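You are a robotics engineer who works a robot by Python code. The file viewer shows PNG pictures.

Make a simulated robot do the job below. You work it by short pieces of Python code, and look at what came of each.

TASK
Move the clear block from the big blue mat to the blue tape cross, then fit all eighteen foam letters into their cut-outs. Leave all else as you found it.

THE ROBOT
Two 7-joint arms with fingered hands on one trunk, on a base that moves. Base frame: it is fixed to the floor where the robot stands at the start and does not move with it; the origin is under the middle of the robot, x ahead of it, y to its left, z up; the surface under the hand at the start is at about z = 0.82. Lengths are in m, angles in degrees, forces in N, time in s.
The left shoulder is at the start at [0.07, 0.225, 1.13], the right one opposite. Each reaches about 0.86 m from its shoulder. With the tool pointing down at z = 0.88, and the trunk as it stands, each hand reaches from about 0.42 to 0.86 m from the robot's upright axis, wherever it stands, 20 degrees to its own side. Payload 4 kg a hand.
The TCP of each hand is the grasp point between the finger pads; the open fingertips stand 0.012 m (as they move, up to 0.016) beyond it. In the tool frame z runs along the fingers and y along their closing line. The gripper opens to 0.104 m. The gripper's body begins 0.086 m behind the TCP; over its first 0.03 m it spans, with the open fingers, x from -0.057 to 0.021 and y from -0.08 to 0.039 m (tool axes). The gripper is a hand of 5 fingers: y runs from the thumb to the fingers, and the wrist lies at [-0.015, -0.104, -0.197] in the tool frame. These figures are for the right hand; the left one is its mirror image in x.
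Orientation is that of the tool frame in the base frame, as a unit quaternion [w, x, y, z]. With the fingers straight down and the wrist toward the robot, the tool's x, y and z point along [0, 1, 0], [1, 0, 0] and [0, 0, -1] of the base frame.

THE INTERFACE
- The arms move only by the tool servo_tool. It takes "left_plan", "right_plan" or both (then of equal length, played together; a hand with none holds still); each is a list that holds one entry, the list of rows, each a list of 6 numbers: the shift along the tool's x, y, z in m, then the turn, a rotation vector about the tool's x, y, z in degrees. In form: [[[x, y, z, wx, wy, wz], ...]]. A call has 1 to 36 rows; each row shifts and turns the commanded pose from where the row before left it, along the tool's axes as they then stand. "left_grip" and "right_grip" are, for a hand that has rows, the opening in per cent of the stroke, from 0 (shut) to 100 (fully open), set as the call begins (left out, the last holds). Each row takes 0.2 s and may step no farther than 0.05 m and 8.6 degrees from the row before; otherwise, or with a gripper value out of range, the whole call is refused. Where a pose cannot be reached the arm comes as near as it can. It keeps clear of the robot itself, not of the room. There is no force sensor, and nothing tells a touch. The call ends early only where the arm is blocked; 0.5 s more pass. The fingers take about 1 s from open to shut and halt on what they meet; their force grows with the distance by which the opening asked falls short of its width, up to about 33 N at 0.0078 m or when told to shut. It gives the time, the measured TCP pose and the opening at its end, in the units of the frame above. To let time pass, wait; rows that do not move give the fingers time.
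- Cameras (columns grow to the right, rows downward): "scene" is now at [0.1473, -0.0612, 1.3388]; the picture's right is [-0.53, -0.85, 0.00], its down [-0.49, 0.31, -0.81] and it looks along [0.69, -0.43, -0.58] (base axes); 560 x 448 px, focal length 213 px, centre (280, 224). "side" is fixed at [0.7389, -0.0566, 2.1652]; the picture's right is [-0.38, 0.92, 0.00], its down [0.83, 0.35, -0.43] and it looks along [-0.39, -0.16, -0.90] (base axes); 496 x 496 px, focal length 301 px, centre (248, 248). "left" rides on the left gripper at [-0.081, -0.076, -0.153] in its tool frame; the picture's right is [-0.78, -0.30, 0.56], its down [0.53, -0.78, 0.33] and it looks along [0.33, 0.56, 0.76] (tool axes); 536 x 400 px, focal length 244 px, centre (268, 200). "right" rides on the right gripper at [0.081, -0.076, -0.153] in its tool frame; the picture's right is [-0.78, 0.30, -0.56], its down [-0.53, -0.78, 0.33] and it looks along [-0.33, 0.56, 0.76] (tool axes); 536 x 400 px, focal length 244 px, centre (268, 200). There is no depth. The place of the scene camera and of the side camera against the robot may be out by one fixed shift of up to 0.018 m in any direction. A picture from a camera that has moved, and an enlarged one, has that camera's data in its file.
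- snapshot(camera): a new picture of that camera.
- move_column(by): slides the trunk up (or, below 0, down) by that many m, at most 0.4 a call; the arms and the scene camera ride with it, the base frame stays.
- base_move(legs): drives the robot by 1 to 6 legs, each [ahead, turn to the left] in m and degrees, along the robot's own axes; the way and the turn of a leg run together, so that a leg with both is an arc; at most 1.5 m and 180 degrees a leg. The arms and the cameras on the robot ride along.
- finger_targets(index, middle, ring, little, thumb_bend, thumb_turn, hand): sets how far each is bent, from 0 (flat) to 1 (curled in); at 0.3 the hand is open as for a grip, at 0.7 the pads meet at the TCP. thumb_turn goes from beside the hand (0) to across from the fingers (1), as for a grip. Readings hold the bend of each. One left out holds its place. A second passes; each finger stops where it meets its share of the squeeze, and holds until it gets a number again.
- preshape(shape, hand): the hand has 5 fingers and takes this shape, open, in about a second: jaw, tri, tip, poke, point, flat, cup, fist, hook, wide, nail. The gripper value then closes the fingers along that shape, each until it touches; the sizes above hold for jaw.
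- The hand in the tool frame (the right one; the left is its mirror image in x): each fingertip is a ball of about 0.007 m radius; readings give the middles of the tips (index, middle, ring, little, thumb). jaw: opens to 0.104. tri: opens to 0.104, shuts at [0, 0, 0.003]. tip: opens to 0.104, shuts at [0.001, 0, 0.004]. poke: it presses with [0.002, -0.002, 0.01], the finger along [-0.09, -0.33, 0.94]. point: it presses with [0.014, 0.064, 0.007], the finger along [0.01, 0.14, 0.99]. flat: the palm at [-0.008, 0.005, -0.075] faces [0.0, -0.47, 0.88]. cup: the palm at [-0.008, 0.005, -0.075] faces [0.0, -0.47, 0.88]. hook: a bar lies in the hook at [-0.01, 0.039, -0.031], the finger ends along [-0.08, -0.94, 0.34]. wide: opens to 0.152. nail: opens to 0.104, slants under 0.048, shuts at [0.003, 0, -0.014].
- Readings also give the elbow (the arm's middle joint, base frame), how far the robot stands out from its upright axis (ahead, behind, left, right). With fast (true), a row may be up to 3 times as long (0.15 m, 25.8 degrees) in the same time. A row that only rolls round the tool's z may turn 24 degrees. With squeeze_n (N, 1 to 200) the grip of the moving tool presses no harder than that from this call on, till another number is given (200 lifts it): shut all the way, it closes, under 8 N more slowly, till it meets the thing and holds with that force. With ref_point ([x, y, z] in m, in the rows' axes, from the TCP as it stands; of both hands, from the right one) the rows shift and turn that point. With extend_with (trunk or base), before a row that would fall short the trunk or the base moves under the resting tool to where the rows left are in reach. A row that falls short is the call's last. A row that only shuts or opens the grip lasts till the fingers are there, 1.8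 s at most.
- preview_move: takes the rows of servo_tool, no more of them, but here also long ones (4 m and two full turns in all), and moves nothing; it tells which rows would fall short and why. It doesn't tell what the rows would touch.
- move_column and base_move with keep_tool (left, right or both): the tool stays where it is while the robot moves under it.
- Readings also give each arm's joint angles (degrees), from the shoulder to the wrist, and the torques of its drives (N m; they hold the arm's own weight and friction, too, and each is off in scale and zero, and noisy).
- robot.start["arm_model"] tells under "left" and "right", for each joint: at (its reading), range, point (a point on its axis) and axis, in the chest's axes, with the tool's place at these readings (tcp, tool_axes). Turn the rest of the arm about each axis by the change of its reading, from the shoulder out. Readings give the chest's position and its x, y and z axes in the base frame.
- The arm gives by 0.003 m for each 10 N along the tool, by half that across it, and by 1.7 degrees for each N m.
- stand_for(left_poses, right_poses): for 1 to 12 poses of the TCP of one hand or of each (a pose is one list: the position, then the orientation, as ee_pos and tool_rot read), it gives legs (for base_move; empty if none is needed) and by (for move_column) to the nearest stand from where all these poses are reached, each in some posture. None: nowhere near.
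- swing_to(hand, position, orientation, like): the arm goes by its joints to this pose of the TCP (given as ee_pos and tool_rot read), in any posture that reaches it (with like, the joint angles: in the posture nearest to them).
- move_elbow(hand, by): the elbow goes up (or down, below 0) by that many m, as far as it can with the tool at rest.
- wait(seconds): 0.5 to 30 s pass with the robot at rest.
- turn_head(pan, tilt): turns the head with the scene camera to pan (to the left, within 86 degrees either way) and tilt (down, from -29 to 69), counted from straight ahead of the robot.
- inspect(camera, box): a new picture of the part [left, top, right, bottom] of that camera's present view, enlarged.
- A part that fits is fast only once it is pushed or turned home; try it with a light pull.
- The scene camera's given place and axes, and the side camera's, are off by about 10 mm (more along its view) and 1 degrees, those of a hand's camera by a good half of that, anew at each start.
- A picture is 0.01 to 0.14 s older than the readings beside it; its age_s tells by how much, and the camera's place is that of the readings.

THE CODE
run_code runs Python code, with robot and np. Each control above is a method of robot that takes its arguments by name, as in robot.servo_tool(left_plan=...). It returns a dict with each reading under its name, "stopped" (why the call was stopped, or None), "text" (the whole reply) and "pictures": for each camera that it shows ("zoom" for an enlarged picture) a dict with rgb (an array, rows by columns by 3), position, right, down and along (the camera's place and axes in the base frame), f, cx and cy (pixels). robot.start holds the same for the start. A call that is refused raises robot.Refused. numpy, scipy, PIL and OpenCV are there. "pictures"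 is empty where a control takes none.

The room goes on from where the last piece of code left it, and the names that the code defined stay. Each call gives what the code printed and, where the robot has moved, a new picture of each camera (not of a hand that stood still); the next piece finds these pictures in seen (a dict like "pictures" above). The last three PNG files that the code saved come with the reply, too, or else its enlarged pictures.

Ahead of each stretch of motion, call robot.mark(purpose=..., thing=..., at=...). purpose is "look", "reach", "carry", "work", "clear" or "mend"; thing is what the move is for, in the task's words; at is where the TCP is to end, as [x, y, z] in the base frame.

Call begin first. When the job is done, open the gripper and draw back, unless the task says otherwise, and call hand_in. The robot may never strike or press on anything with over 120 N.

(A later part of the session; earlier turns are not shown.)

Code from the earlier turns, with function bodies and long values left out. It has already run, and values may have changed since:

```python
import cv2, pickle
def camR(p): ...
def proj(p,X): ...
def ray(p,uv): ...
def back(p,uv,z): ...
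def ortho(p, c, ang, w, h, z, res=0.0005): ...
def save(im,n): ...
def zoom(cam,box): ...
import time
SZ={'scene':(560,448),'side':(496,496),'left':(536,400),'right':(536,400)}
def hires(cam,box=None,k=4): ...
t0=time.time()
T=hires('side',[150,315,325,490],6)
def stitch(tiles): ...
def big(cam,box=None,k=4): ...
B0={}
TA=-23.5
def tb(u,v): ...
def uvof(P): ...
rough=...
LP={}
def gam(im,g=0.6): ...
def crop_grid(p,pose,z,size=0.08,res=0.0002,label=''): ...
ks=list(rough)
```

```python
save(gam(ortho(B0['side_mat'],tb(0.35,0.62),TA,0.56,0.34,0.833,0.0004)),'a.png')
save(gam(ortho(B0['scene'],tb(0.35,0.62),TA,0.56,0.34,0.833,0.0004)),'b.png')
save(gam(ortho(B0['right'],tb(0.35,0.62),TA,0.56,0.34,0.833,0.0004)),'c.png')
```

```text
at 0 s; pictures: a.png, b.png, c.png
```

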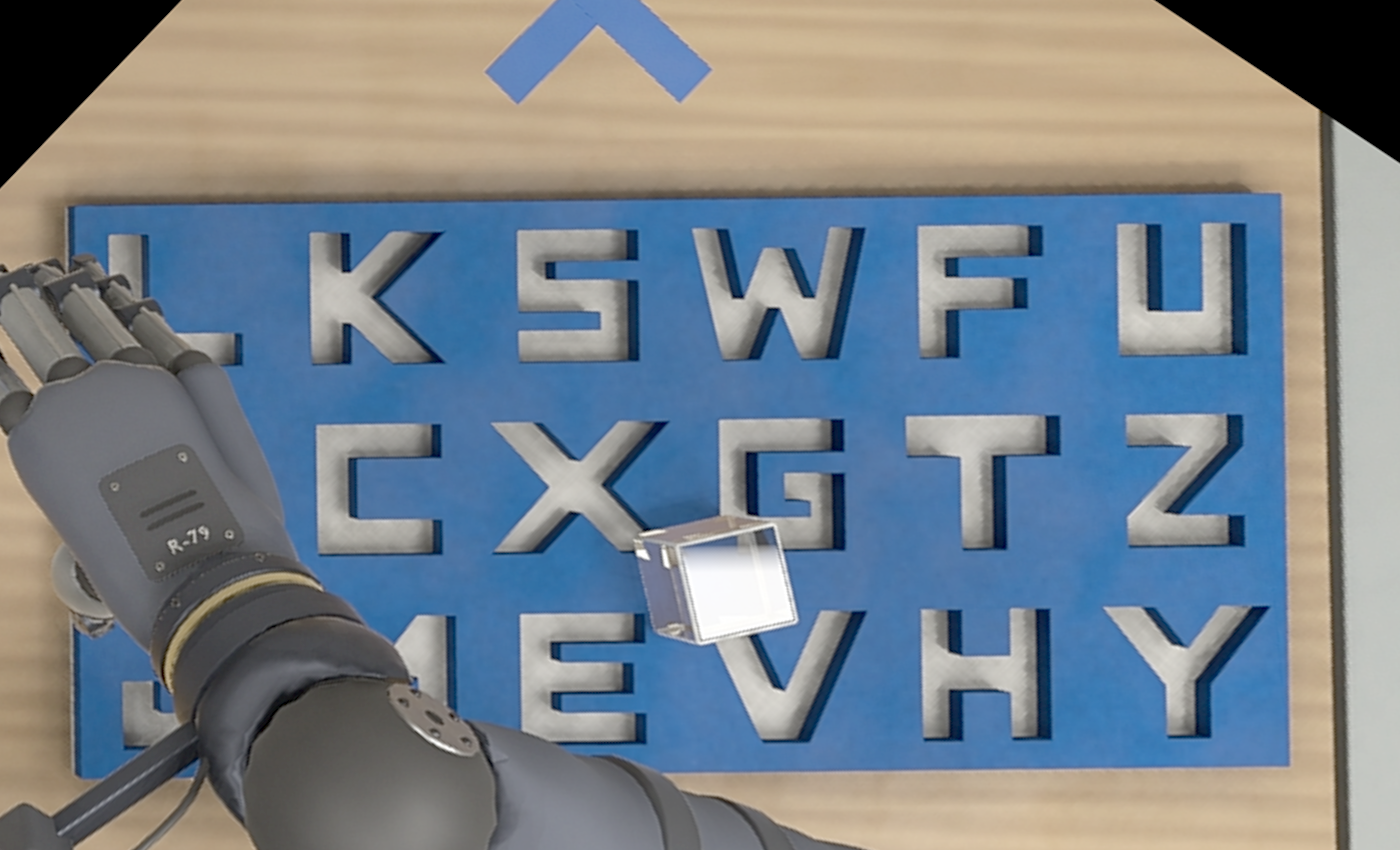

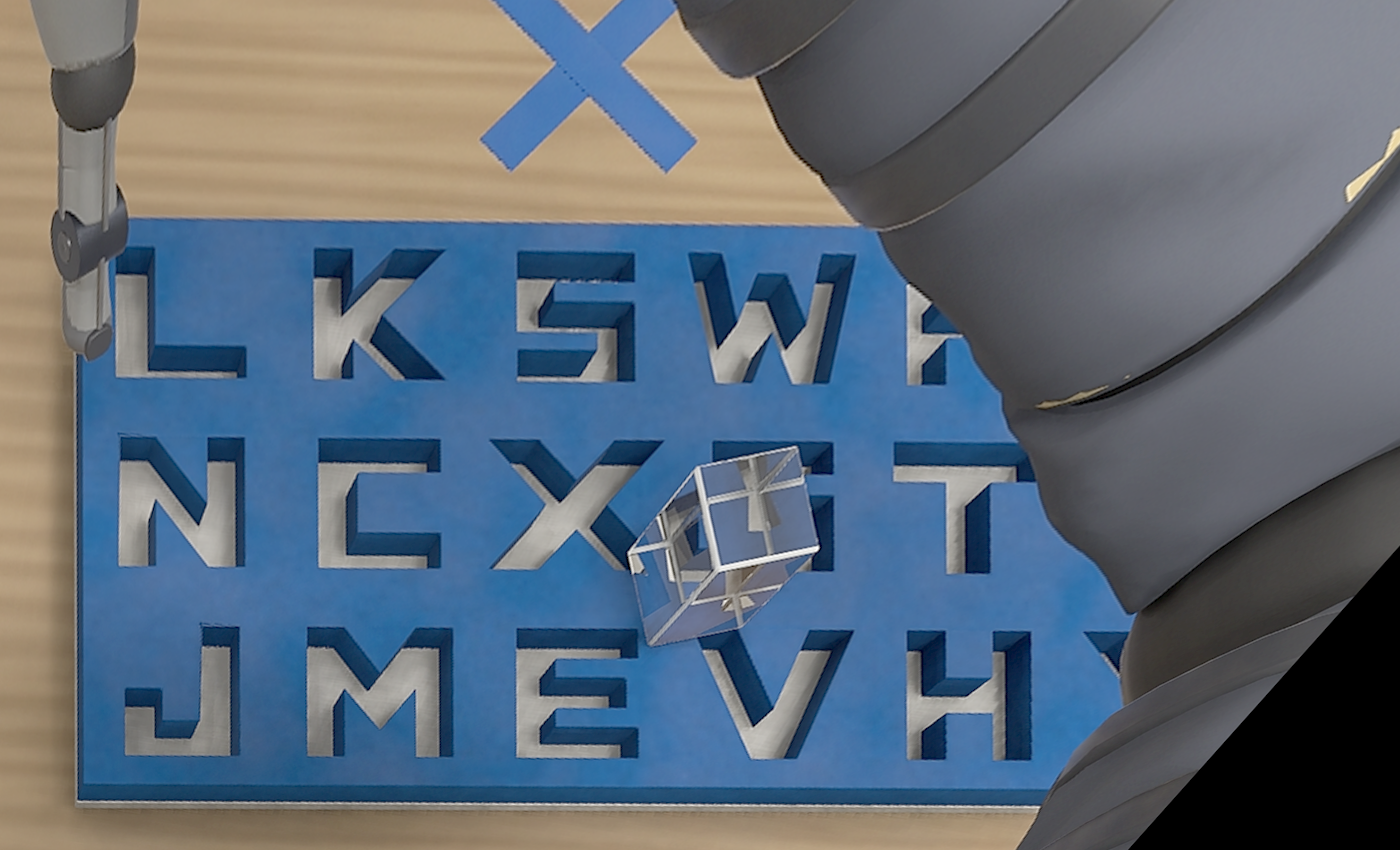

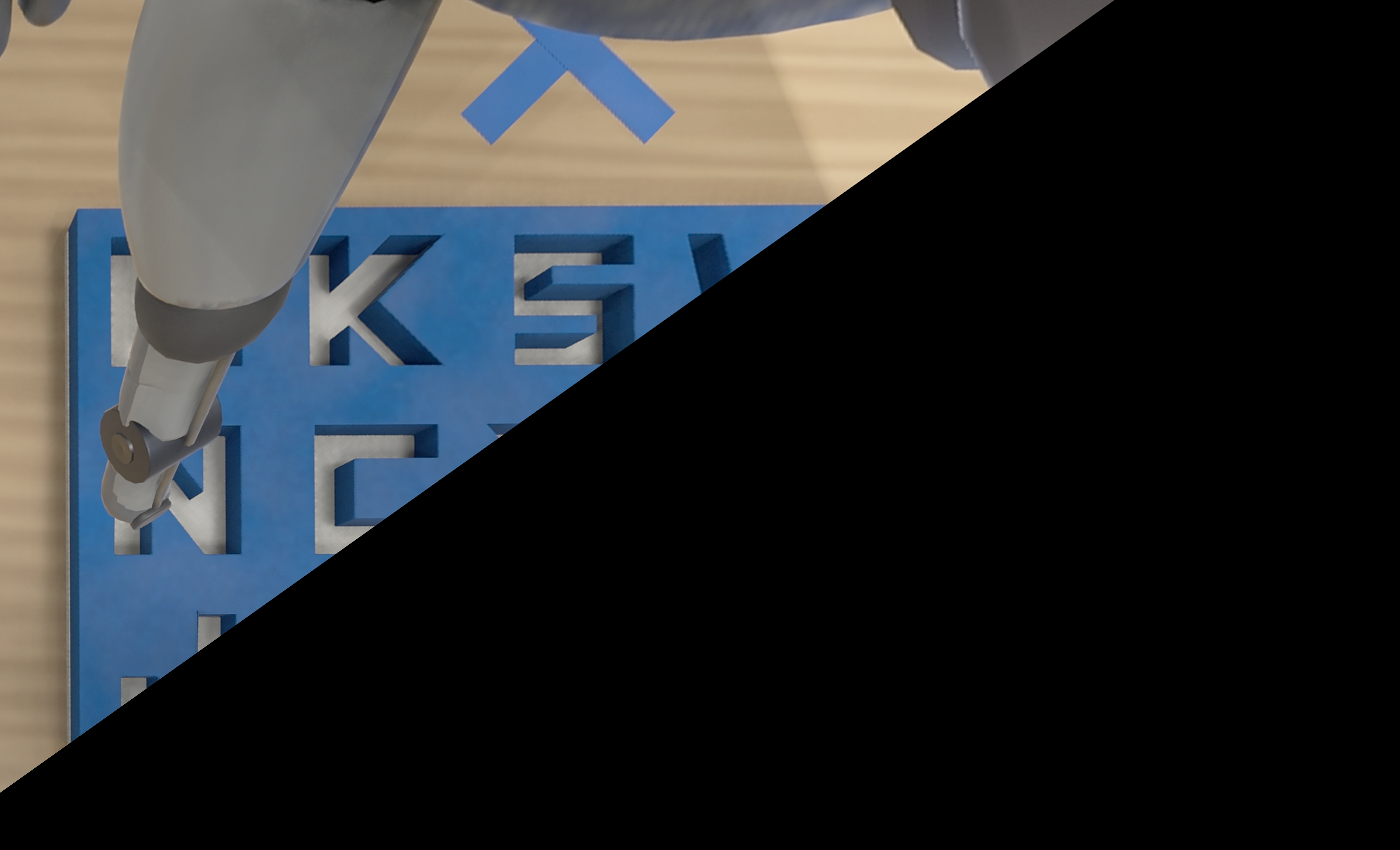

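```python
src=r'''
import numpy as np, cv2
from scipy.spatial.transform import Rotation as Rot
from scipy.ndimage import map_coordinates, gaussian_filter1d
def sym(half):
    pts=list(half)+[(-x,y) for x,y in half[::-1] if not (isinstance(x,int) and x==0)]
    return pts
def rot2(half): return list(half)+[(-x,-y) for x,y in half]
SH={
'W':([-5,8.8,23.1,33,20.5,14.6,-4.7,6,16.5],lambda h,y0,a,b,c,d,e,y1,f,y2: sym([(0,y0),(a,-h),(b,-h),(c,h),(d,h),(e,y1),(f,y2)])),
'M':([6.5,15.4,28.7,15.4,3.3,-14],lambda h,y0,a,w,b,y1,y2: sym([(0,y0),(a,h),(w,h),(w,-h),(b,-h),(b,y1),(0,y2)])),
'H':([24.8,10.6,6.6],lambda h,w,a,b: sym([(a,b),(a,h),(w,h),(w,-h),(a,-h),(a,-b)])),
'C':([24,-9.6,13],lambda h,w,a,b: [(-w,h),(w,h),(w,b),(a,b),(a,-b),(w,-b),(w,-h),(-w,-h)]),
'T':([29.5,8.2,10.5],lambda h,w,a,b: sym([(w,h),(w,b),(a,b),(a,-h)])),
'L':([25.5,-11.2,-13.2],lambda h,w,a,b: [(-w,h),(a,h),(a,b),(w,b),(w,-h),(-w,-h)]),
'S':([23.3,-9.6,14.5,5.5],lambda h,w,a,b,c: rot2([(-w,h),(w,h),(w,b),(a,b),(a,c),(w,c)])),
'N':([25.1,-11.6,11.6,-4.3],lambda h,w,a,b,y: rot2([(-w,h),(a,h),(b,y),(b,h),(w,h)])),
'V':([-8,15,31.2,9.4],lambda h,y0,a,w,b: sym([(0,y0),(a,h),(w,h),(b,-h)])),
'J':([22.4,8.4,-12.2,-8.4,0],lambda h,w,a,b,c,y: [(a,h),(w,h),(w,-h),(-w,-h),(-w,y),(c,y),(c,b),(a,b)]),
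'U':([24.5,8.5,-9.5],lambda h,w,a,b: sym([(a,b),(a,h),(w,h),(w,-h)])),
'E':([24,-10,14.7,5.4,19.3],lambda h,w,a,b,c,d: [(-w,h),(w,h),(w,b),(a,b),(a,c),(d,c),(d,-c),(a,-c),(a,-b),(w,-b),(w,-h),(-w,-h)]),
'G':([23.8,-10,13.8,12.5,-5.7,1.9,4.1],lambda h,w,a,b,c,y1,d,y2: [(-w,h),(w,h),(w,b),(a,b),(a,-b),(c,-b),(c,y1),(d,y1),(d,y2),(w,y2),(w,-h),(-w,-h)]),
'Y':([8.5,13.8,31.5,8,-4.8],lambda h,y0,a,w,b,y1: sym([(0,y0),(a,h),(w,h),(b,y1),(b,-h)])),
'X':([9.3,16,35,11.3],lambda h,y0,a,w,b: sym([(0,y0),(a,h),(w,h),(b,0.),(w,-h),(a,-h),(0,-y0)])),
'F':([24,-9.6,14.5,5,17.5,-6],lambda h,w,a,b,c,d,e: [(-w,h),(w,h),(w,b),(a,b),(a,c),(d,c),(d,e),(a,e),(a,-h),(-w,-h)]),
'Z':([22.2,14.3,-4.6],lambda h,w,b,d: rot2([(-w,h),(w,h),(w,b),(d,-b),(w,-b)])),
'K':([25.3,-11.3,8.2,7.2,0.7],lambda h,w,a,y,b,c: [(-w,h),(a,h),(a,y),(b,h),(w,h),(c,0),(w,-h),(b,-h),(a,-y),(a,-h),(-w,-h)]),
}
ROWS=['LKSWFU','NCXGTZ','JMEVHY']
CELL={k:(j,i) for i,r in enumerate(ROWS) for j,k in enumerate(r)}
def ccw(P):
    P=np.array(P,float); A=np.sum(P[:,0]*np.roll(P[:,1],-1)-P[:,1]*np.roll(P[:,0],-1))
    return P if A>0 else P[::-1]
def enorm(P):
    d=np.roll(P,-1,0)-P; d/=np.linalg.norm(d,axis=1)[:,None]; return np.stack([d[:,1],-d[:,0]],1)
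def offset(P,c):
    n=enorm(P); m=np.roll(n,1,0); return P+c*(n+m)/(1+np.sum(n*m,1))[:,None]
def poly(PR,k):
    return ccw(SH[k][1](PR['h'][0],*PR['sh'+k]))*1e-3
def Rz(deg):
    a=np.radians(deg);c,s=np.cos(a),np.sin(a);return np.array([[c,-s,0],[s,c,0],[0,0,1.]])
def rv(v): return Rot.from_rotvec(np.radians(v)).as_matrix()
def camR(p):
    if '_R' not in p:
        M=np.array([p['right'],p['down'],p['along']]).T
        u,_,vt=np.linalg.svd(M); p['_R']=u@vt
    return p['_R']
# frames: origin at the middle of the top face, x right, y up (of the letter), z up.  params in mm / deg
def matframe(PR):
    m=PR['mat']; return Rz(m[2]),np.array([m[0],m[1],PR['zmat'][0]])*1e-3
def holeframe(PR,k):
    R,t=matframe(PR); j,i=CELL[k]; o=PR['ho'+k]
    return R@Rz(o[2]),t+R@np.array([(j-2.5)*PR['pitch'][0]+o[0],(1-i)*PR['pitch'][1]+o[1],0])*1e-3
def frame(PR,ob):
    kind,k=ob[0],ob[1]
    if kind=='L':
        q=PR['p'+k]; return Rz(q[2]),np.array([q[0],q[1],PR['ztray'][0]+PR['th'][0]])*1e-3
    if kind=='F':
        q=PR[ob[2]]; return rv([q[3],q[4],0])@Rz(q[5]),np.array(q[:3])*1e-3
    if kind=='H': return holeframe(PR,k)
    if kind=='M': return matframe(PR)
def opoly(PR,ob):
    kind,k=ob[0],ob[1]
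    if kind in 'LF': return poly(PR,k),PR['th'][0]*1e-3
    if kind=='H': return offset(poly(PR,k),PR['clr'][0]*1e-3)[::-1],PR['dep'][0]*1e-3
    if kind=='M':
        w,h=PR['msize']*0.5e-3; return np.array([(-w,-h),(w,-h),(w,h),(-w,h)]),PR['dep'][0]*1e-3
def vcam(PR,V):
    R=camR(V); c=PR[V['cam']]; t=V['position']+R@c[:3]*1e-3; R=R@rv(c[3:6])
    if V.get('own') in PR:
        o=PR[V['own']]; t=t+o[:3]*1e-3; R=rv(o[3:6])@R
    return R,t
def vproj(PR,V,X,cam=None):
    R,t=cam or vcam(PR,V); c=(X-t)@R
    return np.stack([V['cx']+V['f']*c[...,0]/c[...,2],V['cy']+V['f']*c[...,1]/c[...,2]],-1)
def fixed(PR,V):
    R,t=vcam(PR,V); q={k:V[k] for k in ('rgb','f','cx','cy')}; q.update(position=t,right=R[:,0],down=R[:,1],along=R[:,2]); return q
def inpoly(P,Q):
    x=Q[...,0][...,None];y=Q[...,1][...,None];A=P;B=np.roll(P,-1,0)
    with np.errstate(all='ignore'):
        c=((A[:,1]>y)!=(B[:,1]>y))&(x<(B[:,0]-A[:,0])*(y-A[:,1])/(B[:,1]-A[:,1])+A[:,0])
    return c.sum(-1)%2==1
def blocked(PR,ob,X,C):
    R,t=frame(PR,ob);P,th=opoly(PR,ob); x=(X-t)@R; c=(C-t)@R; d=c-x
    s0=np.maximum((-th-x[:,2])/d[:,2],0); s1=(0-x[:,2])/d[:,2]
    s=s0[:,None]+(s1-s0)[:,None]*np.linspace(0.03,1,24)
    Q=x[:,None,:2]+s[...,None]*d[:,None,:2]
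    out=np.zeros(len(X),bool); m=(s1>1e-4)&((np.abs(Q).max(-1)<0.04).any(1))
    if m.any():
        i=inpoly(P,Q[m]); out[m]=(~i).any(1) if ob[0]=='H' else i.any(1)
    return out
def pts(PR,ob,e,t,lv):
    R,o=frame(PR,ob);P,th=opoly(PR,ob)
    Q=P[e]*(1-t)[:,None]+np.roll(P,-1,0)[e]*t[:,None]
    return np.column_stack([Q,-th*lv])@R.T+o
def measure(PR,V,ob,occ,win,step=0.0015,bottom=True,zmin=None):
    R,o=frame(PR,ob);P,th=opoly(PR,ob);cam=vcam(PR,V);C=cam[1]
    if ((o-C)@cam[0])[2]<0.03: return None
    L=np.linalg.norm(np.roll(P,-1,0)-P,axis=1);N=enorm(P)
    if ob[0]=='M': step=0.004
    e=[];t=[]
    for i,l in enumerate(L):
        n=max(1,int((l-0.003)/step)); e+=[i]*n; t+=list((0.0015+(np.arange(n)+.5)/n*(l-0.003))/l)
    e=np.array(e);t=np.array(t);lv=np.zeros(len(e))
    if bottom: e=np.r_[e,e];t=np.r_[t,t];lv=np.r_[lv,lv+1]
    X=pts(PR,ob,e,t,lv);n3=np.column_stack([N[e],0*t])@R.T; t3=np.cross(R[:,2],n3)
    p=vproj(PR,V,X,cam);H,W=V['rgb'].shape[:2]
    ok=(p[:,0]>8)&(p[:,0]<W-8)&(p[:,1]>8)&(p[:,1]<H-8)&(((X-C)@cam[0])[:,2]>0.03)
    if not ok.any(): return None
    tg=vproj(PR,V,X+t3*1e-3,cam)-p; tg/=np.linalg.norm(tg,axis=1)[:,None]
    nn=np.stack([tg[:,1],-tg[:,0]],1); dn=np.sum(nn*(vproj(PR,V,X+n3*1e-3,cam)-p),1); nn*=np.sign(dn)[:,None]
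    wall=np.sum(nn*(vproj(PR,V,pts(PR,ob,e,t,lv*0+1),cam)-vproj(PR,V,pts(PR,ob,e,t,lv*0),cam)),1)
    ok&=((lv==0)&((wall<0)|(wall>5)))|(wall>5)
    if zmin is not None: ok&=X[:,2]>zmin
    for q in occ:
        if ok.any():
            if q==ob: m=ok&(lv>0)
            else: m=ok.copy()
            if m.any(): ok[m]=~blocked(PR,q,(X+n3*4e-4)[m],C)
    if ob[0]=='H' and ob not in occ:
        m=ok&(lv>0)
        if m.any(): ok[m]=~blocked(PR,ob,(X+n3*4e-4)[m],C)
    if not ok.any(): return None
    e,t,lv,p,tg,nn,wall,X=[a[ok] for a in (e,t,lv,p,tg,nn,wall,X)]
    ppm=V['f']/((o-C)@cam[0])[2]*1e-3 if ob[0]!='M' else np.median(V['f']/((X-C)@cam[0])[:,2])*1e-3
    w=max(2.5,win*ppm); s=np.arange(-np.ceil(w)-6,np.ceil(w)+6.01,0.5)
    ts=np.linspace(-1,1,5)*max(1.5,0.6*ppm)
    G=p[:,None,None,:]+s[None,:,None,None]*nn[:,None,None,:]+ts[None,None,:,None]*tg[:,None,None,:]-0.5
    g=G.reshape(len(p),-1,2).astype('f4')
    if '_f' not in V: V['_f']=V['rgb'].astype('f4')
    I=cv2.remap(V['_f'],g[...,0],g[...,1],cv2.INTER_LINEAR,borderMode=cv2.BORDER_REPLICATE).reshape(len(p),len(s),len(ts),3).mean(2)
    D=gaussian_filter1d(I,2.0,axis=1,order=1)*2
    Is=gaussian_filter1d(I,2.0,axis=1)
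    mag=np.linalg.norm(D,axis=2); lum=D[...,1]+D[...,2]
    sat=(Is[...,2]-Is[...,0])/(Is[...,2]+Is[...,0]+8)
    ins=np.roll(sat,7,1); outs=np.roll(sat,-7,1)
    good=(ins>0.33)&(np.abs(s)<=w)[None]
    tw=((lv==0)&(wall>0))[:,None]; bw=(lv>0)[:,None]
    good&=~tw|((lum<0)&(outs>0.3))
    good&=~bw|(D.sum(2)>0)
    pk=(mag>=np.roll(mag,1,1))&(mag>np.roll(mag,-1,1))&good&(mag>1.3)
    sc=np.where(pk,np.sqrt(mag)*np.exp(-0.5*(s/(0.7*w))**2)[None],0)
    j=sc.argmax(1); i=np.arange(len(j)); ok=sc[i,j]>0; j=j.clip(1,len(s)-2)
    a,b,c=mag[i,j-1],mag[i,j],mag[i,j+1]; d=s[j]+0.25*(a-c)/np.minimum(a-2*b+c,-1e-6)
    if ok.sum()<3: return None
    sig=np.hypot(0.35,1.2/np.maximum(b,1))
    return dict(V=V,ob=ob,e=e[ok],t=t[ok],lv=lv[ok],q=(p+d[:,None]*nn)[ok],n=nn[ok],sig=sig[ok]*V.get('sg',1.),ppm=ppm,ntry=len(ok))
def mres(PR,m): return np.sum((vproj(PR,m['V'],pts(PR,m['ob'],m['e'],m['t'],m['lv']))-m['q'])*m['n'],1)/m['sig']
def deps(m):
    ob=m['ob'];k=ob[1];d=[m['V']['cam'],m['V'].get('own')]
    if ob[0]=='L': d+=['p'+k,'sh'+k,'h','th','ztray']
    if ob[0]=='F': d+=[ob[2],'sh'+k,'h','th']
    if ob[0]=='H': d+=['ho'+k,'sh'+k,'h','clr','dep','mat','zmat','pitch']
    if ob[0]=='M': d+=['mat','zmat','dep','msize']
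    return d
def solve(PR,M,free,extra=None,it=3,c=2.0):
    # free: name -> (mean, sigma) prior
    idx={};n=0
    for k in free: idx[k]=n; n+=len(PR[k])
    for _ in range(it):
        A=np.zeros((n,n));b=np.zeros(n)
        def add(fn,names,robust,wt=1.):
            r=fn(); cols=[];J=[]
            for k in names:
                if k in idx:
                    for i in range(len(PR[k])):
                        v=PR[k][i];PR[k][i]=v+1e-3;J.append((fn()-r)/1e-3);PR[k][i]=v;cols.append(idx[k]+i)
            if not cols: return
            J=np.array(J).T; w=(1/(1+(r/c)**2) if robust else np.ones(len(r)))*wt
            A[np.ix_(cols,cols)]+=J.T@(J*w[:,None]); b[cols]+=J.T@(w*r)
        for m in M: add(lambda:mres(PR,m),deps(m),True,0.25)
        for fn,names in (extra or []): add(fn,names,False)
        for k,(mu,sg) in free.items():
            sg=np.broadcast_to(np.asarray(sg,float),PR[k].shape); ii=np.arange(len(PR[k]))+idx[k]
            A[ii,ii]+=1/sg**2; b[ii]+=(PR[k]-mu)/sg**2
        dx=-np.linalg.solve(A,b)
        for k in free: PR[k]=PR[k]+dx[idx[k]:idx[k]+len(PR[k])]
    sd=np.sqrt(np.diag(np.linalg.inv(A)))
    return {k:sd[idx[k]:idx[k]+len(PR[k])] for k in free}
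def overlay(PR,V,obs,M=None,crop=None,scale=1.,g=0.65):
    im=(255*(V['rgb']/255.)**g).astype('u1'); off=np.zeros(2)
    if crop is not None:
        l,t,r,b=[int(v) for v in crop]; l=max(l,0);t=max(t,0); im=im[t:b,l:r]; off=np.array([l,t])
    im=np.ascontiguousarray(cv2.resize(im,None,fx=scale,fy=scale,interpolation=cv2.INTER_AREA if scale<1 else cv2.INTER_CUBIC))
    for ob in obs:
        P,th=opoly(PR,ob);R,o=frame(PR,ob)
        p=(vproj(PR,V,np.column_stack([P,0*P[:,0]])@R.T+o)-off)*scale-0.5
        if np.abs(p).max()<1e4: cv2.polylines(im,[(p*16).astype('i4')],True,(255,40,40) if ob[0] in 'LF' else (255,255,0),1,cv2.LINE_AA,4)
    for m in M or []:
        if m['V'] is V:
            for q,r in zip((m['q']-off)*scale-0.5,mres(PR,m)):
                cv2.circle(im,(int(round(q[0])),int(round(q[1]))),1,(0,255,0) if abs(r)<3 else (255,0,255),-1)
    return im
'''
open('vis.py','w').write(src); exec(src)
PR={'h':np.array([25.4]),'th':np.array([20.]),'ztray':np.array([822.]),'zmat':np.array([834.]),'dep':np.array([12.]),'clr':np.array([0.7]),'pitch':np.array([80.,76.]),'msize':np.array([480.,228.])}
for k in SH:
    PR['sh'+k]=np.array(SH[k][0],float); PR['ho'+k]=np.zeros(3)
    PR['p'+k]=np.array([LP[k][0]*1e3,LP[k][1]*1e3,LP[k][2]-90+(90 if k=='X' else 0)])
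c=tb(0.35+(675-700)*0.0004,0.62-(505-425)*0.0004); PR['mat']=np.array([c[0]*1e3,c[1]*1e3,TA-90-0.4])
for c in ['scene','side','left','right']: PR[c]=np.zeros(6)
for n,V in B0.items(): V['cam']=n.split('_')[0]
LET=[('L',k) for k in SH]; HOL=[('H',k) for k in SH]+[('M','')]
PR['ztray'][0]=820
save(overlay(PR,B0['scene'],LET+HOL,scale=0.7),'a.png')
save(overlay(PR,B0['right'],LET+HOL,scale=0.6),'b.png')
save(overlay(PR,B0['left'],LET,scale=0.8),'c.png')
```

```text
at 0 s; pictures: a.png, b.png, c.png
```

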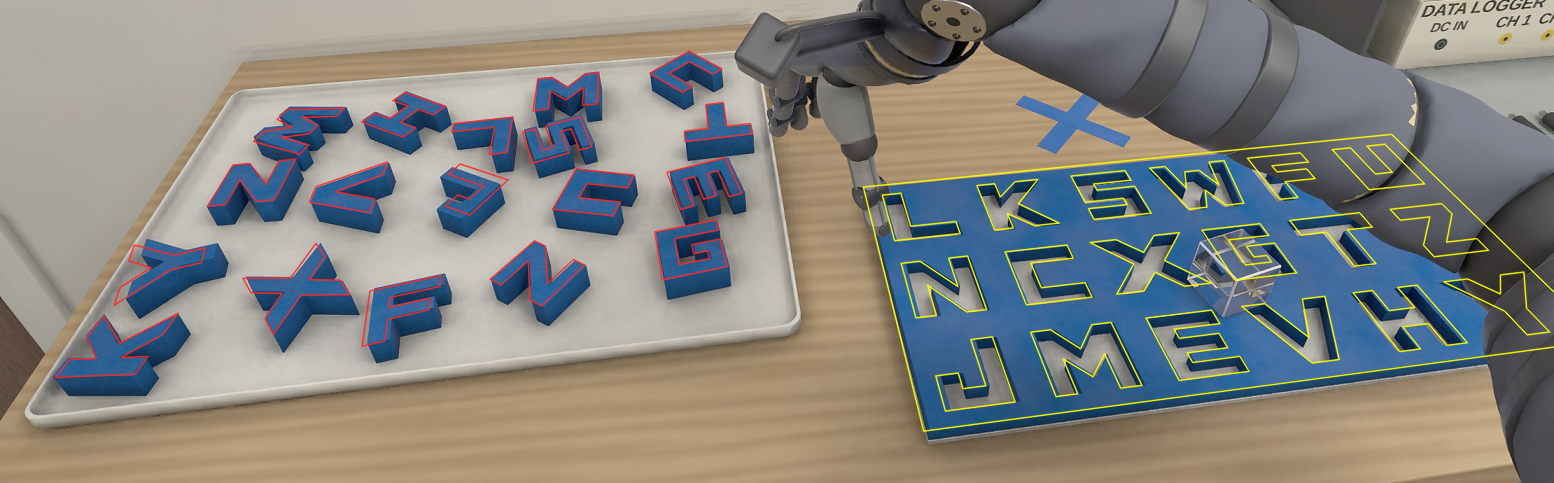

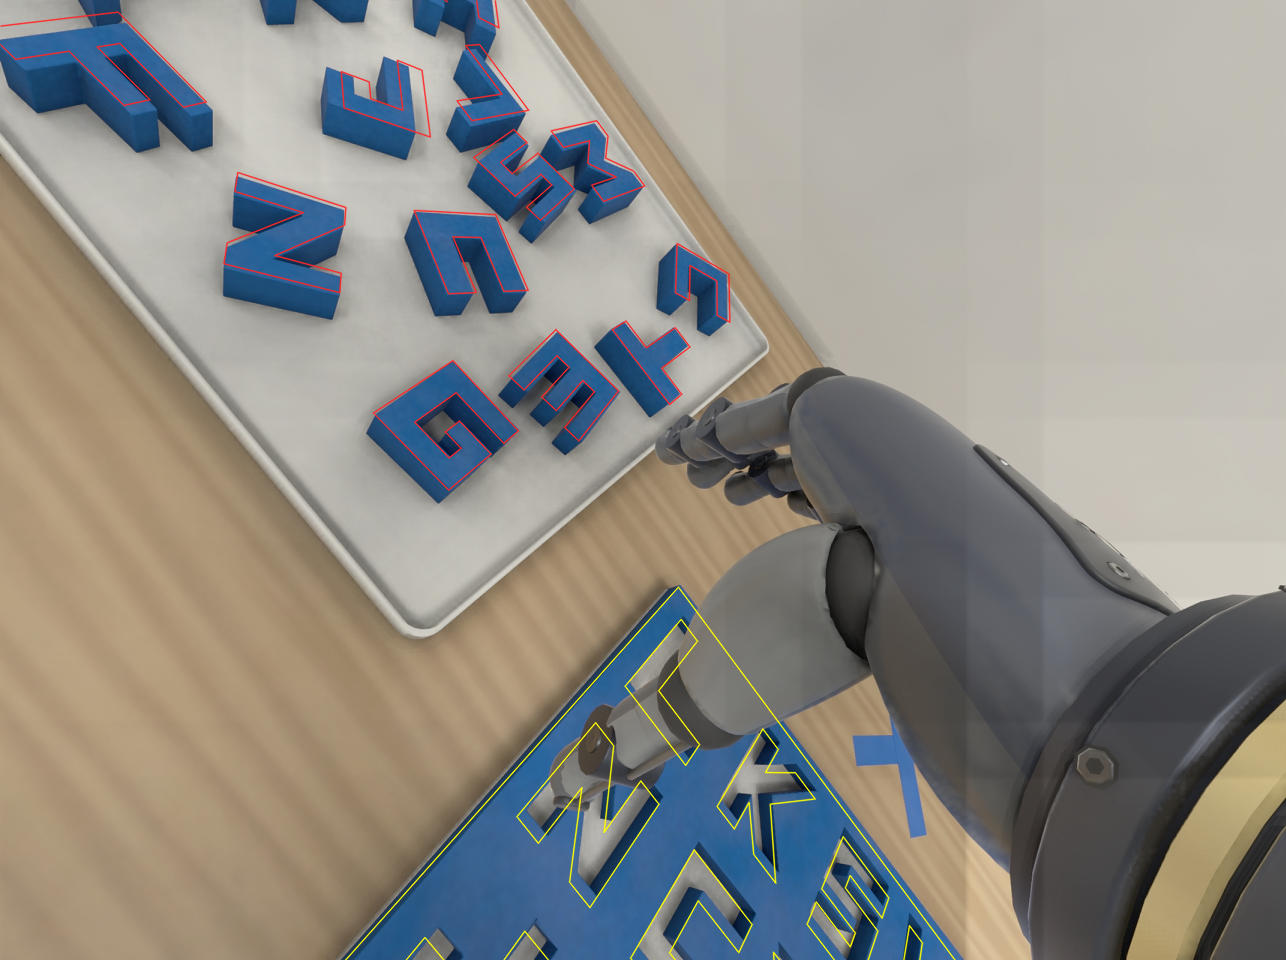

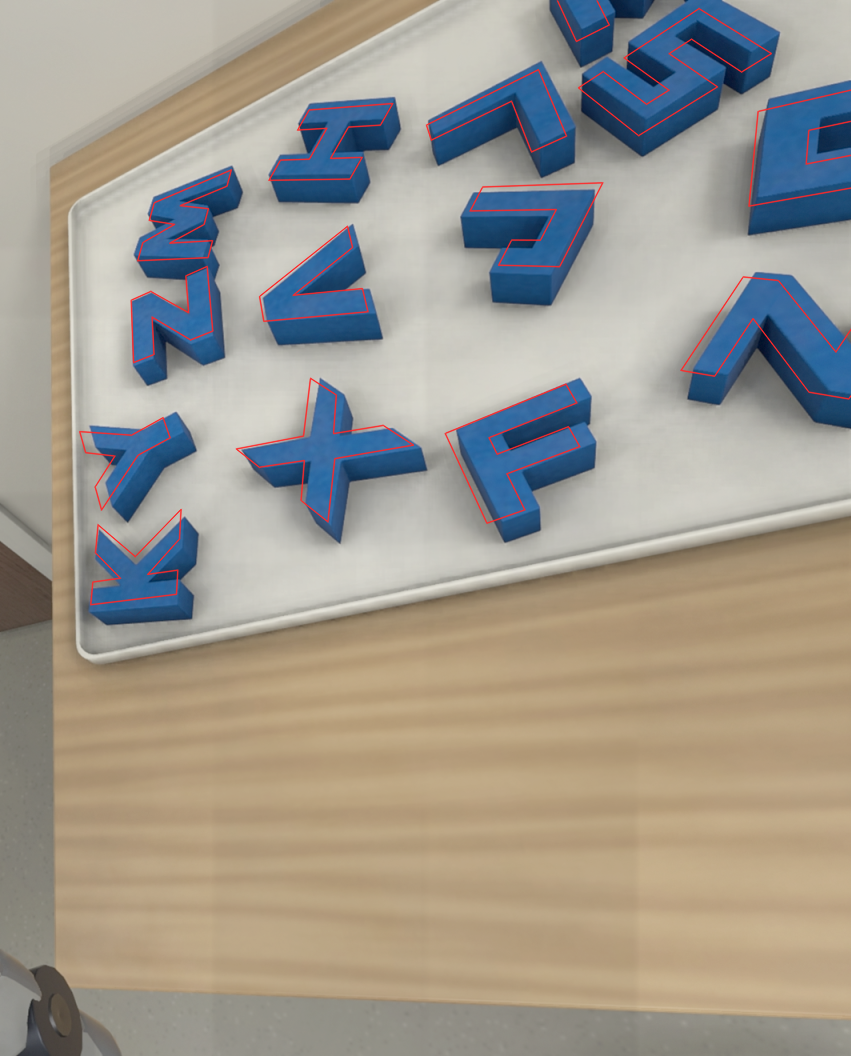

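```python
def shiftL(k,dx,dy,da=0):
    q=PR['p'+k]; d=Rz(q[2])@[dx,dy,0]; PR['p'+k]=q+[d[0],d[1],da]
shiftL('J',-6,3);shiftL('Y',3.6,-7.3);shiftL('F',2.8,1.3);shiftL('W',-2,-2,-4);shiftL('X',0,-1.5,-1.5);shiftL('S',3.6,-2,1);shiftL('H',2,1,-1);shiftL('L',-1,1,1);shiftL('T',0,1)
def near(ob,obs,d=0.11):
    o=frame(PR,ob)[1]; return [q for q in obs if q[0] in 'LF' and np.linalg.norm(frame(PR,q)[1]-o)<d]
def meas(V,obs,win,allobs=None,**kw):
    out=[measure(PR,V,ob,near(ob,allobs or obs,0.11 if ob[0]!='M' else 0.4),win,**kw) for ob in obs]
    return [m for m in out if m]
def stat(M):
    r=np.concatenate([mres(PR,m)*m['sig'] for m in M]); mm=np.concatenate([mres(PR,m)*m['sig']/m['ppm'] for m in M])
    return 'n=%d med|r|=%.2fpx %.3fmm out=%.2f'%(len(r),np.median(abs(r)),np.median(abs(mm)),np.mean(abs(r)>2))
def fr(names,sg): return {n:(PR[n].copy(),sg) for n in names}
t0=time.time()
for win in [3,3,2,1.5]:
    M=meas(B0['scene'],LET+HOL,win,bottom=win<2.5); solve(PR,M,fr(['p'+k for k in SH]+['mat'],10.))
    print(stat(M))
# other cameras: brute-force start
def brute(Vs,obs,name,rng=14,st=1.0):
    best=None
    S=[]
    for V in Vs:
        I=cv2.GaussianBlur(V['rgb'].astype('f4'),(0,0),2.0); G=np.sqrt(np.sqrt((cv2.Sobel(I,5,1,0)**2+cv2.Sobel(I,5,0,1)**2).sum(2)))
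        sat=(I[...,2]-I[...,0])/(I[...,2]+I[...,0]+8); G*=cv2.dilate((sat>0.4).astype('u1'),np.ones((9,9)))
        X=np.vstack([pts(PR,ob,np.repeat(np.arange(len(opoly(PR,ob)[0])),5),np.tile(np.linspace(.1,.9,5),len(opoly(PR,ob)[0])),np.zeros(5*len(opoly(PR,ob)[0]))) for ob in obs]); S.append((V,G,X))
    for dx in np.arange(-rng,rng+.1,st):
        for dy in np.arange(-rng,rng+.1,st):
            s=0
            for V,G,X in S:
                p=vproj(PR,V,X+np.array([dx,dy,0])*1e-3)-0.5; s+=map_coordinates(G,[p[:,1],p[:,0]],order=1).sum()
            if best is None or s>best[0]: best=(s,dx,dy)
    return best[1:]
for n in ['side_tray','side_mat','right','left']:
    print(n,brute([B0[n]],LET if n!='side_mat' else HOL,n))
print('right holes',brute([B0['right']],HOL,n),time.time()-t0)
```

```text
n=4769 med|r|=0.51px 0.282mm out=0.20
n=4754 med|r|=0.51px 0.276mm out=0.20
n=6186 med|r|=0.77px 0.412mm out=0.19
n=5729 med|r|=0.62px 0.341mm out=0.11
side_tray (np.float64(-3.0), np.float64(5.0))
side_mat (np.float64(7.0), np.float64(-5.0))
right (np.float64(-2.0), np.float64(1.0))
left (np.float64(-2.0), np.float64(-1.0))
right holes (np.float64(5.0), np.float64(-2.0)) 1.6886138916015625
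at 0 s; pictures: none, as the robot has not moved
```

```python
def init_cam(name,items):
    ex=[]
    for V,obs,d in items:
        X=np.array([frame(PR,ob)[1] for ob in obs]); p=vproj(PR,V,X+np.array([d[0],d[1],0])*1e-3); H,W=V['rgb'].shape[:2]
        ok=(p[:,0]>0)&(p[:,0]<W)&(p[:,1]>0)&(p[:,1]<H)
        ex.append((lambda V=V,X=X[ok],p=p[ok]:(vproj(PR,V,X)-p).ravel()/3,[name]))
    solve(PR,[],{name:(np.zeros(6),[10,10,10,1,1,1])},ex)
init_cam('side',[(B0['side_tray'],LET,(-3,5)),(B0['side_mat'],HOL,(7,-5))])
init_cam('right',[(B0['right'],LET,(-2,1)),(B0['right'],HOL,(5,-2))])
init_cam('left',[(B0['left'],LET,(-2,-1))])
SH0={k:np.array(SH[k][0],float) for k in SH}
def allmeas(win,bottom=True):
    M=[]
    for n,V in B0.items():
        obs={'side_tray':LET,'side_mat':HOL,'left':LET}.get(n,LET+HOL)
        if n=='scene': obs=[o for o in obs if o not in [('H','U'),('H','Z'),('H','Y'),('H','G')]]
        M+=meas(V,obs,win,bottom=bottom)
    return M
camprior={'scene':(np.zeros(6),[12,12,12,.8,.8,.8]),'side':(np.zeros(6),[12,12,15,.8,.8,.8]),'left':(np.zeros(6),[3,3,4,.4,.4,.4]),'right':(np.zeros(6),[3,3,4,.4,.4,.4])}
t0=time.time()
for i,win in enumerate([3,3,2.5,2,2,1.5,1.2,1]):
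    M=allmeas(win,bottom=i>1)
    F=fr(['p'+k for k in SH]+['mat','zmat','ztray','th','dep','msize'],10.); F.update(camprior)
    if i>1:
        F.update(fr(['h','clr','pitch'],2.)); F.update({'sh'+k:(SH0[k],1.5) for k in SH})
    if i>4: F.update({'ho'+k:(np.zeros(3),[.3,.3,.2]) for k in SH})
    sd=solve(PR,M,F,it=2); print(stat(M),round(time.time()-t0))
for k in ['h','th','ztray','zmat','dep','clr','pitch','msize','mat','scene','side','left','right']: print(k,PR[k],sd[k])
for k in SH: print(k,PR['p'+k],PR['ho'+k].round(2),PR['sh'+k].round(2))
for n,V in B0.items(): print(n,stat([m for m in M if m['V'] is V]))
save(overlay(PR,B0['scene'],[],M,scale=0.8),'a.png')
save(overlay(PR,B0['right'],[],M,crop=[300,0,1600,1600],scale=0.8),'b.png')
save(overlay(PR,B0['side_mat'],[],M,scale=1.5),'c.png')
```

```text
n=12051 med|r|=0.27px 0.145mm out=0.06 1
n=12484 med|r|=0.23px 0.117mm out=0.01 2
n=16737 med|r|=0.12px 0.062mm out=0.00 2
n=16597 med|r|=0.11px 0.059mm out=0.00 3
n=16615 med|r|=0.11px 0.058mm out=0.00 4
n=16615 med|r|=0.11px 0.057mm out=0.00 5
n=16497 med|r|=0.11px 0.056mm out=0.00 6
n=16497 med|r|=0.11px 0.056mm out=0.00 7
h [25.5473] [0.1198]
th [21.2499] [0.1007]
ztray [822.0923] [2.719]
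zmat [834.2361] [2.6886]
dep [11.3045] [0.0573]
clr [0.8445] [0.01]
pitch [80.2663 76.3241] [0.3783 0.3676]
msize [481.1531 228.3882] [2.2558 1.0699]
mat [ 409.0421 -551.6459 -113.0794] [2.5056 2.7752 0.2119]
scene [-6.1298 -0.6729 -2.9544  0.236   0.2079 -0.754 ] [2.3898 2.0459 2.9096 0.0091 0.1728 0.1228]
side [ 1.959  -6.4902  4.8289 -0.3038 -0.0907  0.2479] [1.8256 2.4163 5.0475 0.0232 0.0959 0.1923]
left [ 0.6704 -1.326   6.1426 -0.1385  0.0741  0.071 ] [1.9409 1.782  2.1949 0.1182 0.0716 0.1616]
right [ 0.8398  1.2377 -5.5386  0.4414  0.0536 -0.0428] [1.8595 1.8259 2.1657 0.1184 0.0714 0.1609]
W [ 930.9987   18.2641 -223.8308] [ 0.03 -0.07 -0.05] [-3.01  8.89 22.43 33.56 20.88 14.39 -4.99  5.63 17.51]
M [ 859.8688 -203.7897 -109.5271] [ 0.02 -0.14 -0.06] [  6.21  15.21  28.78  15.35   3.66 -14.11]
H [900.9127 -66.7175 -57.8681] [ 0.04 -0.01 -0.  ] [24.77 10.54  6.35]
C [ 831.7495 -312.0911 -162.7845] [ 0.02 -0.15  0.03] [24.03 -9.71 12.98]
T [ 744.9536 -303.8311   69.4491] [ 0.01  0.41 -0.03] [29.81  8.17 10.77]
L [ 829.4847 -116.0574   70.6788] [ 0.01 -0.1  -0.06] [ 25.6  -11.41 -14.04]
S [ 796.619  -175.2333   -4.9018] [ 0.02 -0.05  0.02] [23.19 -9.61 14.55  5.52]
N [ 865.9499   57.3226 -114.3816] [ 0.1  -0.12 -0.03] [ 24.73 -11.3   11.36  -3.53]
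V [ 814.944    -6.8861 -201.0811] [ 0.03 -0.15 -0.02] [-7.81 15.19 31.9   8.77]
J [768.588  -81.9411 -55.7276] [ 0.08 -0.03 -0.18] [ 22.35   8.33 -12.79  -8.92  -0.03]
U [ 711.0585 -177.7809 -221.1752] [0.01 0.01 0.01] [24.79  8.88 -9.7 ]
E [ 674.6421 -260.8609 -189.5128] [ 0.02 -0.02  0.09] [23.97 -9.74 14.58  5.52 19.16]
G [ 611.3292 -218.8926 -105.0989] [ 0.04 -0.01 -0.  ] [ 23.96 -10.58  13.82  12.13  -5.56   1.7    3.96]
Y [799.9157 111.2425 -10.9214] [ 0.07 -0.03 -0.01] [ 7.86 13.67 31.78  7.92 -4.75]
X [725.09    38.1577  10.004 ] [-0.02 -0.11 -0.08] [ 8.66 16.13 34.18 11.06]
F [ 663.7408  -25.1281 -103.7418] [-0.02 -0.1   0.  ] [23.97 -9.72 14.69  4.76 17.55 -6.26]
Z [ 647.771  -113.2092  -60.6314] [ 0.07  0.06 -0.09] [22.37 14.53 -5.05]
K [731.0784 146.2195 -31.2818] [-0.07 -0.06 -0.  ] [ 25.52 -11.24   7.87   6.54  -0.17]
side_tray n=1690 med|r|=0.08px 0.055mm out=0.00
side_mat n=2245 med|r|=0.08px 0.065mm out=0.00
scene n=6696 med|r|=0.10px 0.056mm out=0.00
right n=3329 med|r|=0.14px 0.050mm out=0.00
left n=2537 med|r|=0.15px 0.060mm out=0.00
at 0 s; pictures: a.png, b.png, c.png
```

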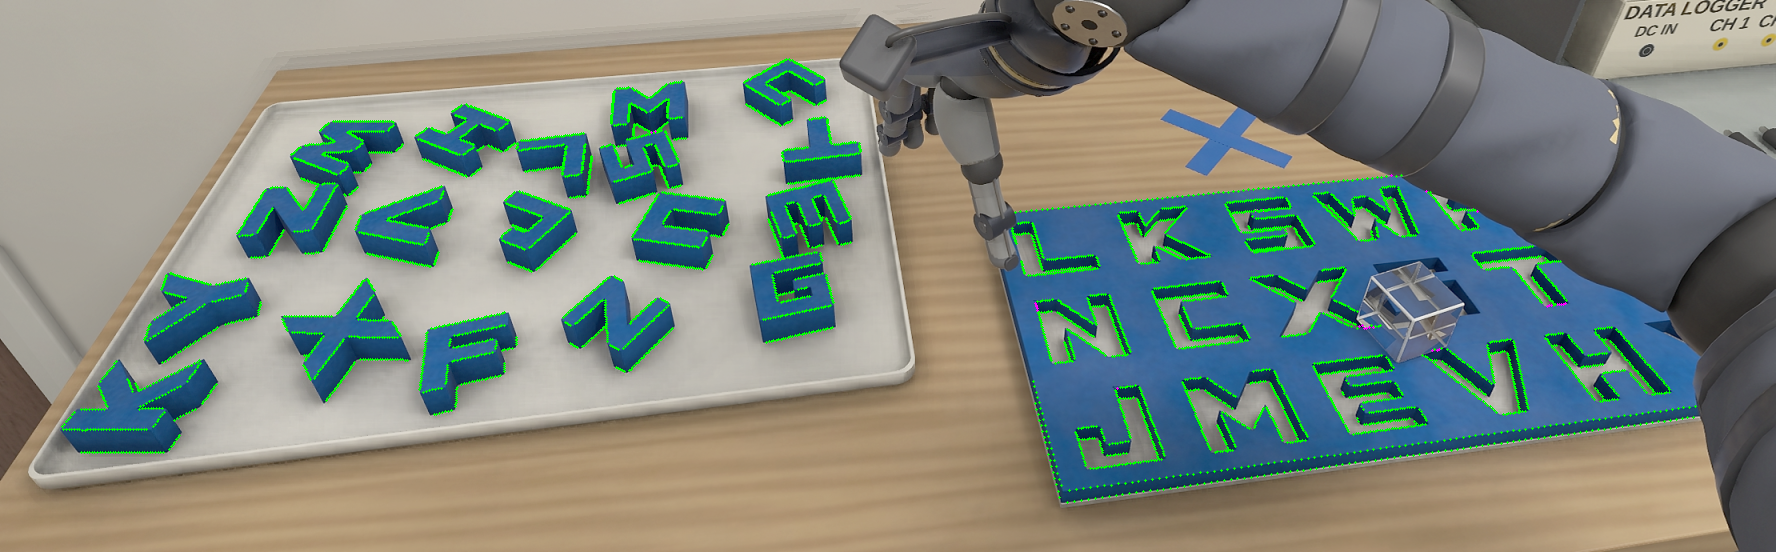

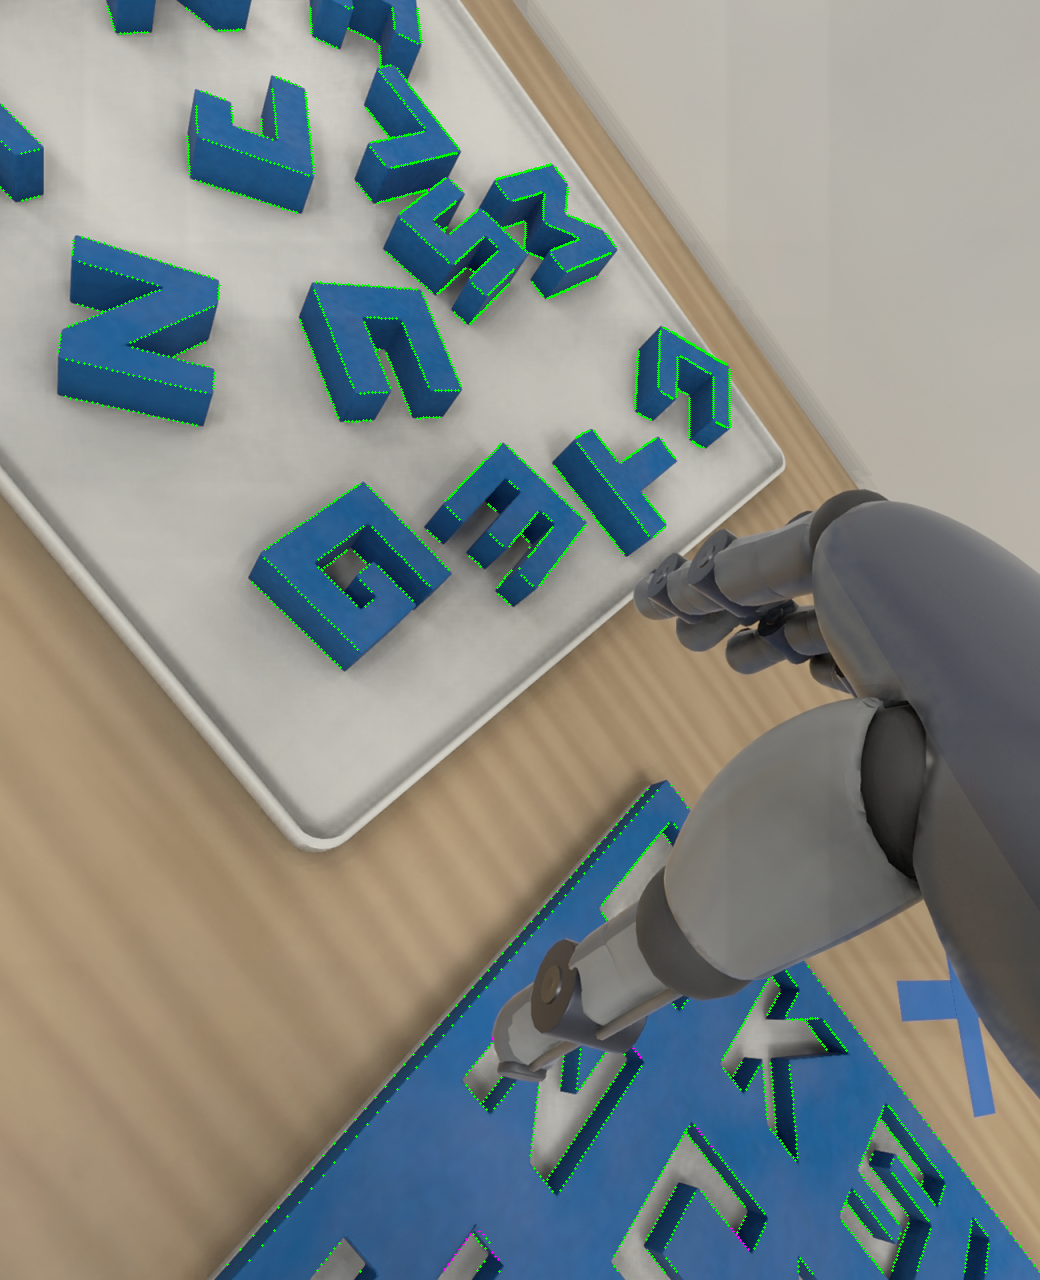

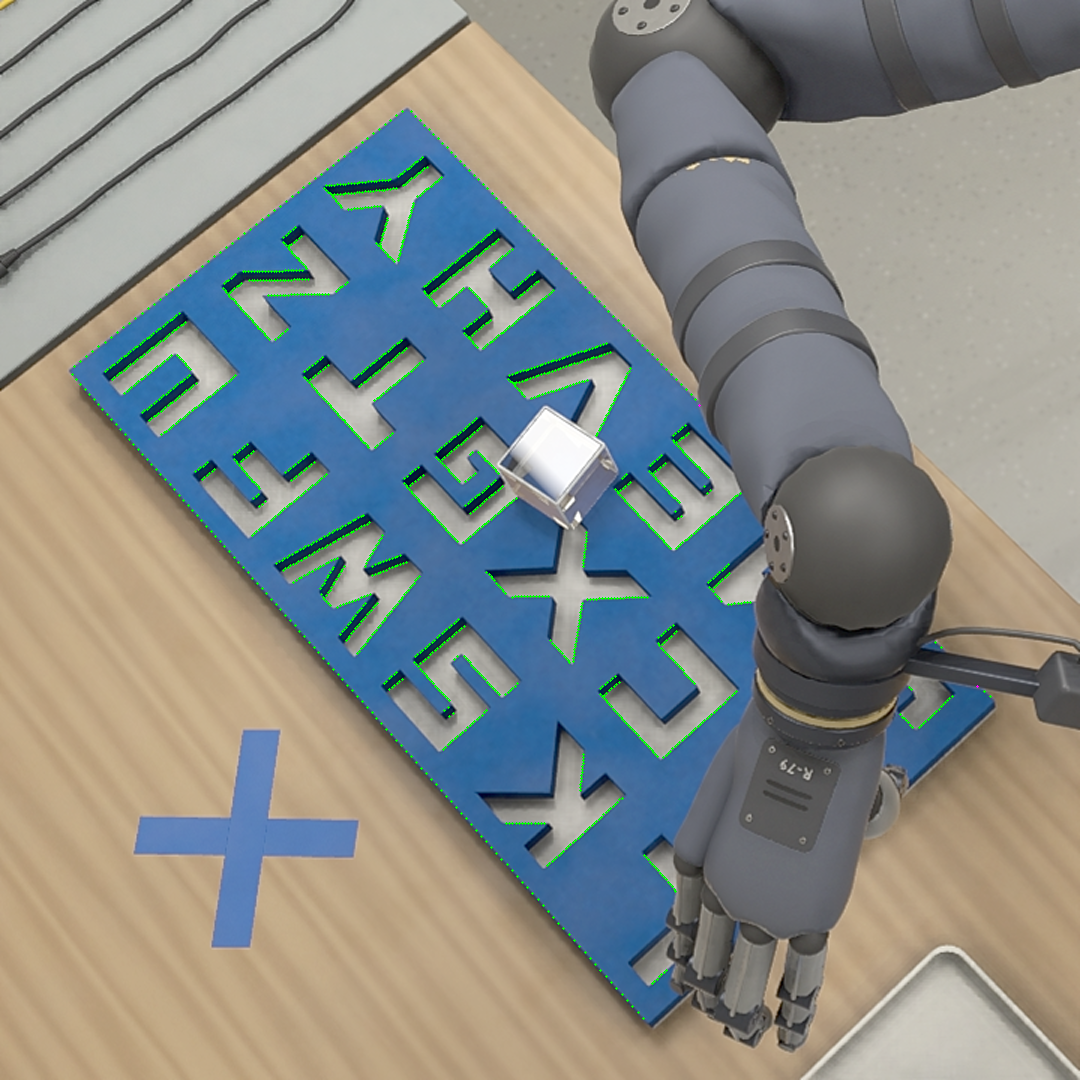

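```python
TA=PR['mat'][2]+90
Fs=fixed(PR,B0['side_mat']);Fc=fixed(PR,B0['scene'])
zt=PR['zmat'][0]*1e-3
ps=np.array([(547,407),(598,441),(553,503),(498,465)])/1.5; pc=np.array([(1376,269),(1425,262),(1464,306),(1414,314)])/0.8
for z in [0.87,0.875,0.88]:
    a=back(Fs,ps,z);b=back(Fc,pc,z); print(z,a.mean(0),b.mean(0),np.linalg.norm(a-np.roll(a,1,0),axis=1),np.linalg.norm(b-np.roll(b,1,0),axis=1))
a=back(Fs,ps,0.875);print(a,[np.degrees(np.arctan2(*(a[i]-a[i-1])[1::-1])) for i in range(4)])
print('bottom',back(Fs,np.array([(618,466),(571,528)])/1.5,zt))
for z in [0.818,0.82,0.822]:
    print('cross',back(Fs,np.array([246,838])/1.5,z),back(Fc,np.array([1227,143])/0.8,z))
Sall=big('side',[0,100,496,496],2); Sall['cam']='side'; Fa=fixed(PR,Sall)
def gridim(F,c,w,h,z,res):
    im=np.ascontiguousarray(gam(ortho(F,tb(*c),TA,w,h,z,res),0.8))
    for u in np.arange(np.ceil((c[0]-w/2)*10),(c[0]+w/2)*10)/10:
        x=int((u-c[0]+w/2)/res); cv2.line(im,(x,0),(x,im.shape[0]),(255,255,0),1); cv2.putText(im,'%.1f'%u,(x,12),0,0.45,(255,0,0))
    for v in np.arange(np.ceil((c[1]-h/2)*10),(c[1]+h/2)*10)/10:
        y=int((c[1]+h/2-v)/res); cv2.line(im,(0,y),(im.shape[1],y),(255,255,0),1); cv2.putText(im,'%.1f'%v,(0,y),0,0.45,(255,0,0))
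    return im
save(gridim(Fa,(0.1,0.4),2.0,1.5,0.82,0.0016),'a.png')
save(gridim(Fa,(0.1,0.0),3.0,2.5,0.0,0.0025),'b.png')
z1=big('scene',[0,300,560,448],2); save(gam(z1['rgb']),'c.png')
```

```text
0.87 [ 0.3744 -0.5438  0.87  ] [ 0.3786 -0.5486  0.87  ] [0.039  0.0338 0.0394 0.0366] [0.0398 0.0349 0.0394 0.0344]
0.875 [ 0.3758 -0.5419  0.875 ] [ 0.3761 -0.5434  0.875 ] [0.0388 0.0337 0.0392 0.0365] [0.0394 0.0346 0.039  0.034 ]
0.88 [ 0.3772 -0.5401  0.88  ] [ 0.3737 -0.5381  0.88  ] [0.0387 0.0336 0.0391 0.0363] [0.0389 0.0342 0.0386 0.0337]
[[ 0.3532 -0.555   0.875 ]
 [ 0.36   -0.522   0.875 ]
 [ 0.3989 -0.5275  0.875 ]
 [ 0.3912 -0.5632  0.875 ]] [np.float64(167.91839233134644), np.float64(78.32518441498515), np.float64(-8.07306790466742), np.float64(-102.1768364283201)]
bottom [[ 0.3569 -0.5204  0.8342]
 [ 0.3971 -0.5272  0.8342]]
cross [ 0.602  -0.6071  0.818 ] [ 0.5949 -0.6034  0.818 ]
cross [ 0.6022 -0.6063  0.82  ] [ 0.5932 -0.6013  0.82  ]
cross [ 0.6023 -0.6055  0.822 ] [ 0.5915 -0.5992  0.822 ]
at 0 s; pictures: a.png, b.png, c.png
```

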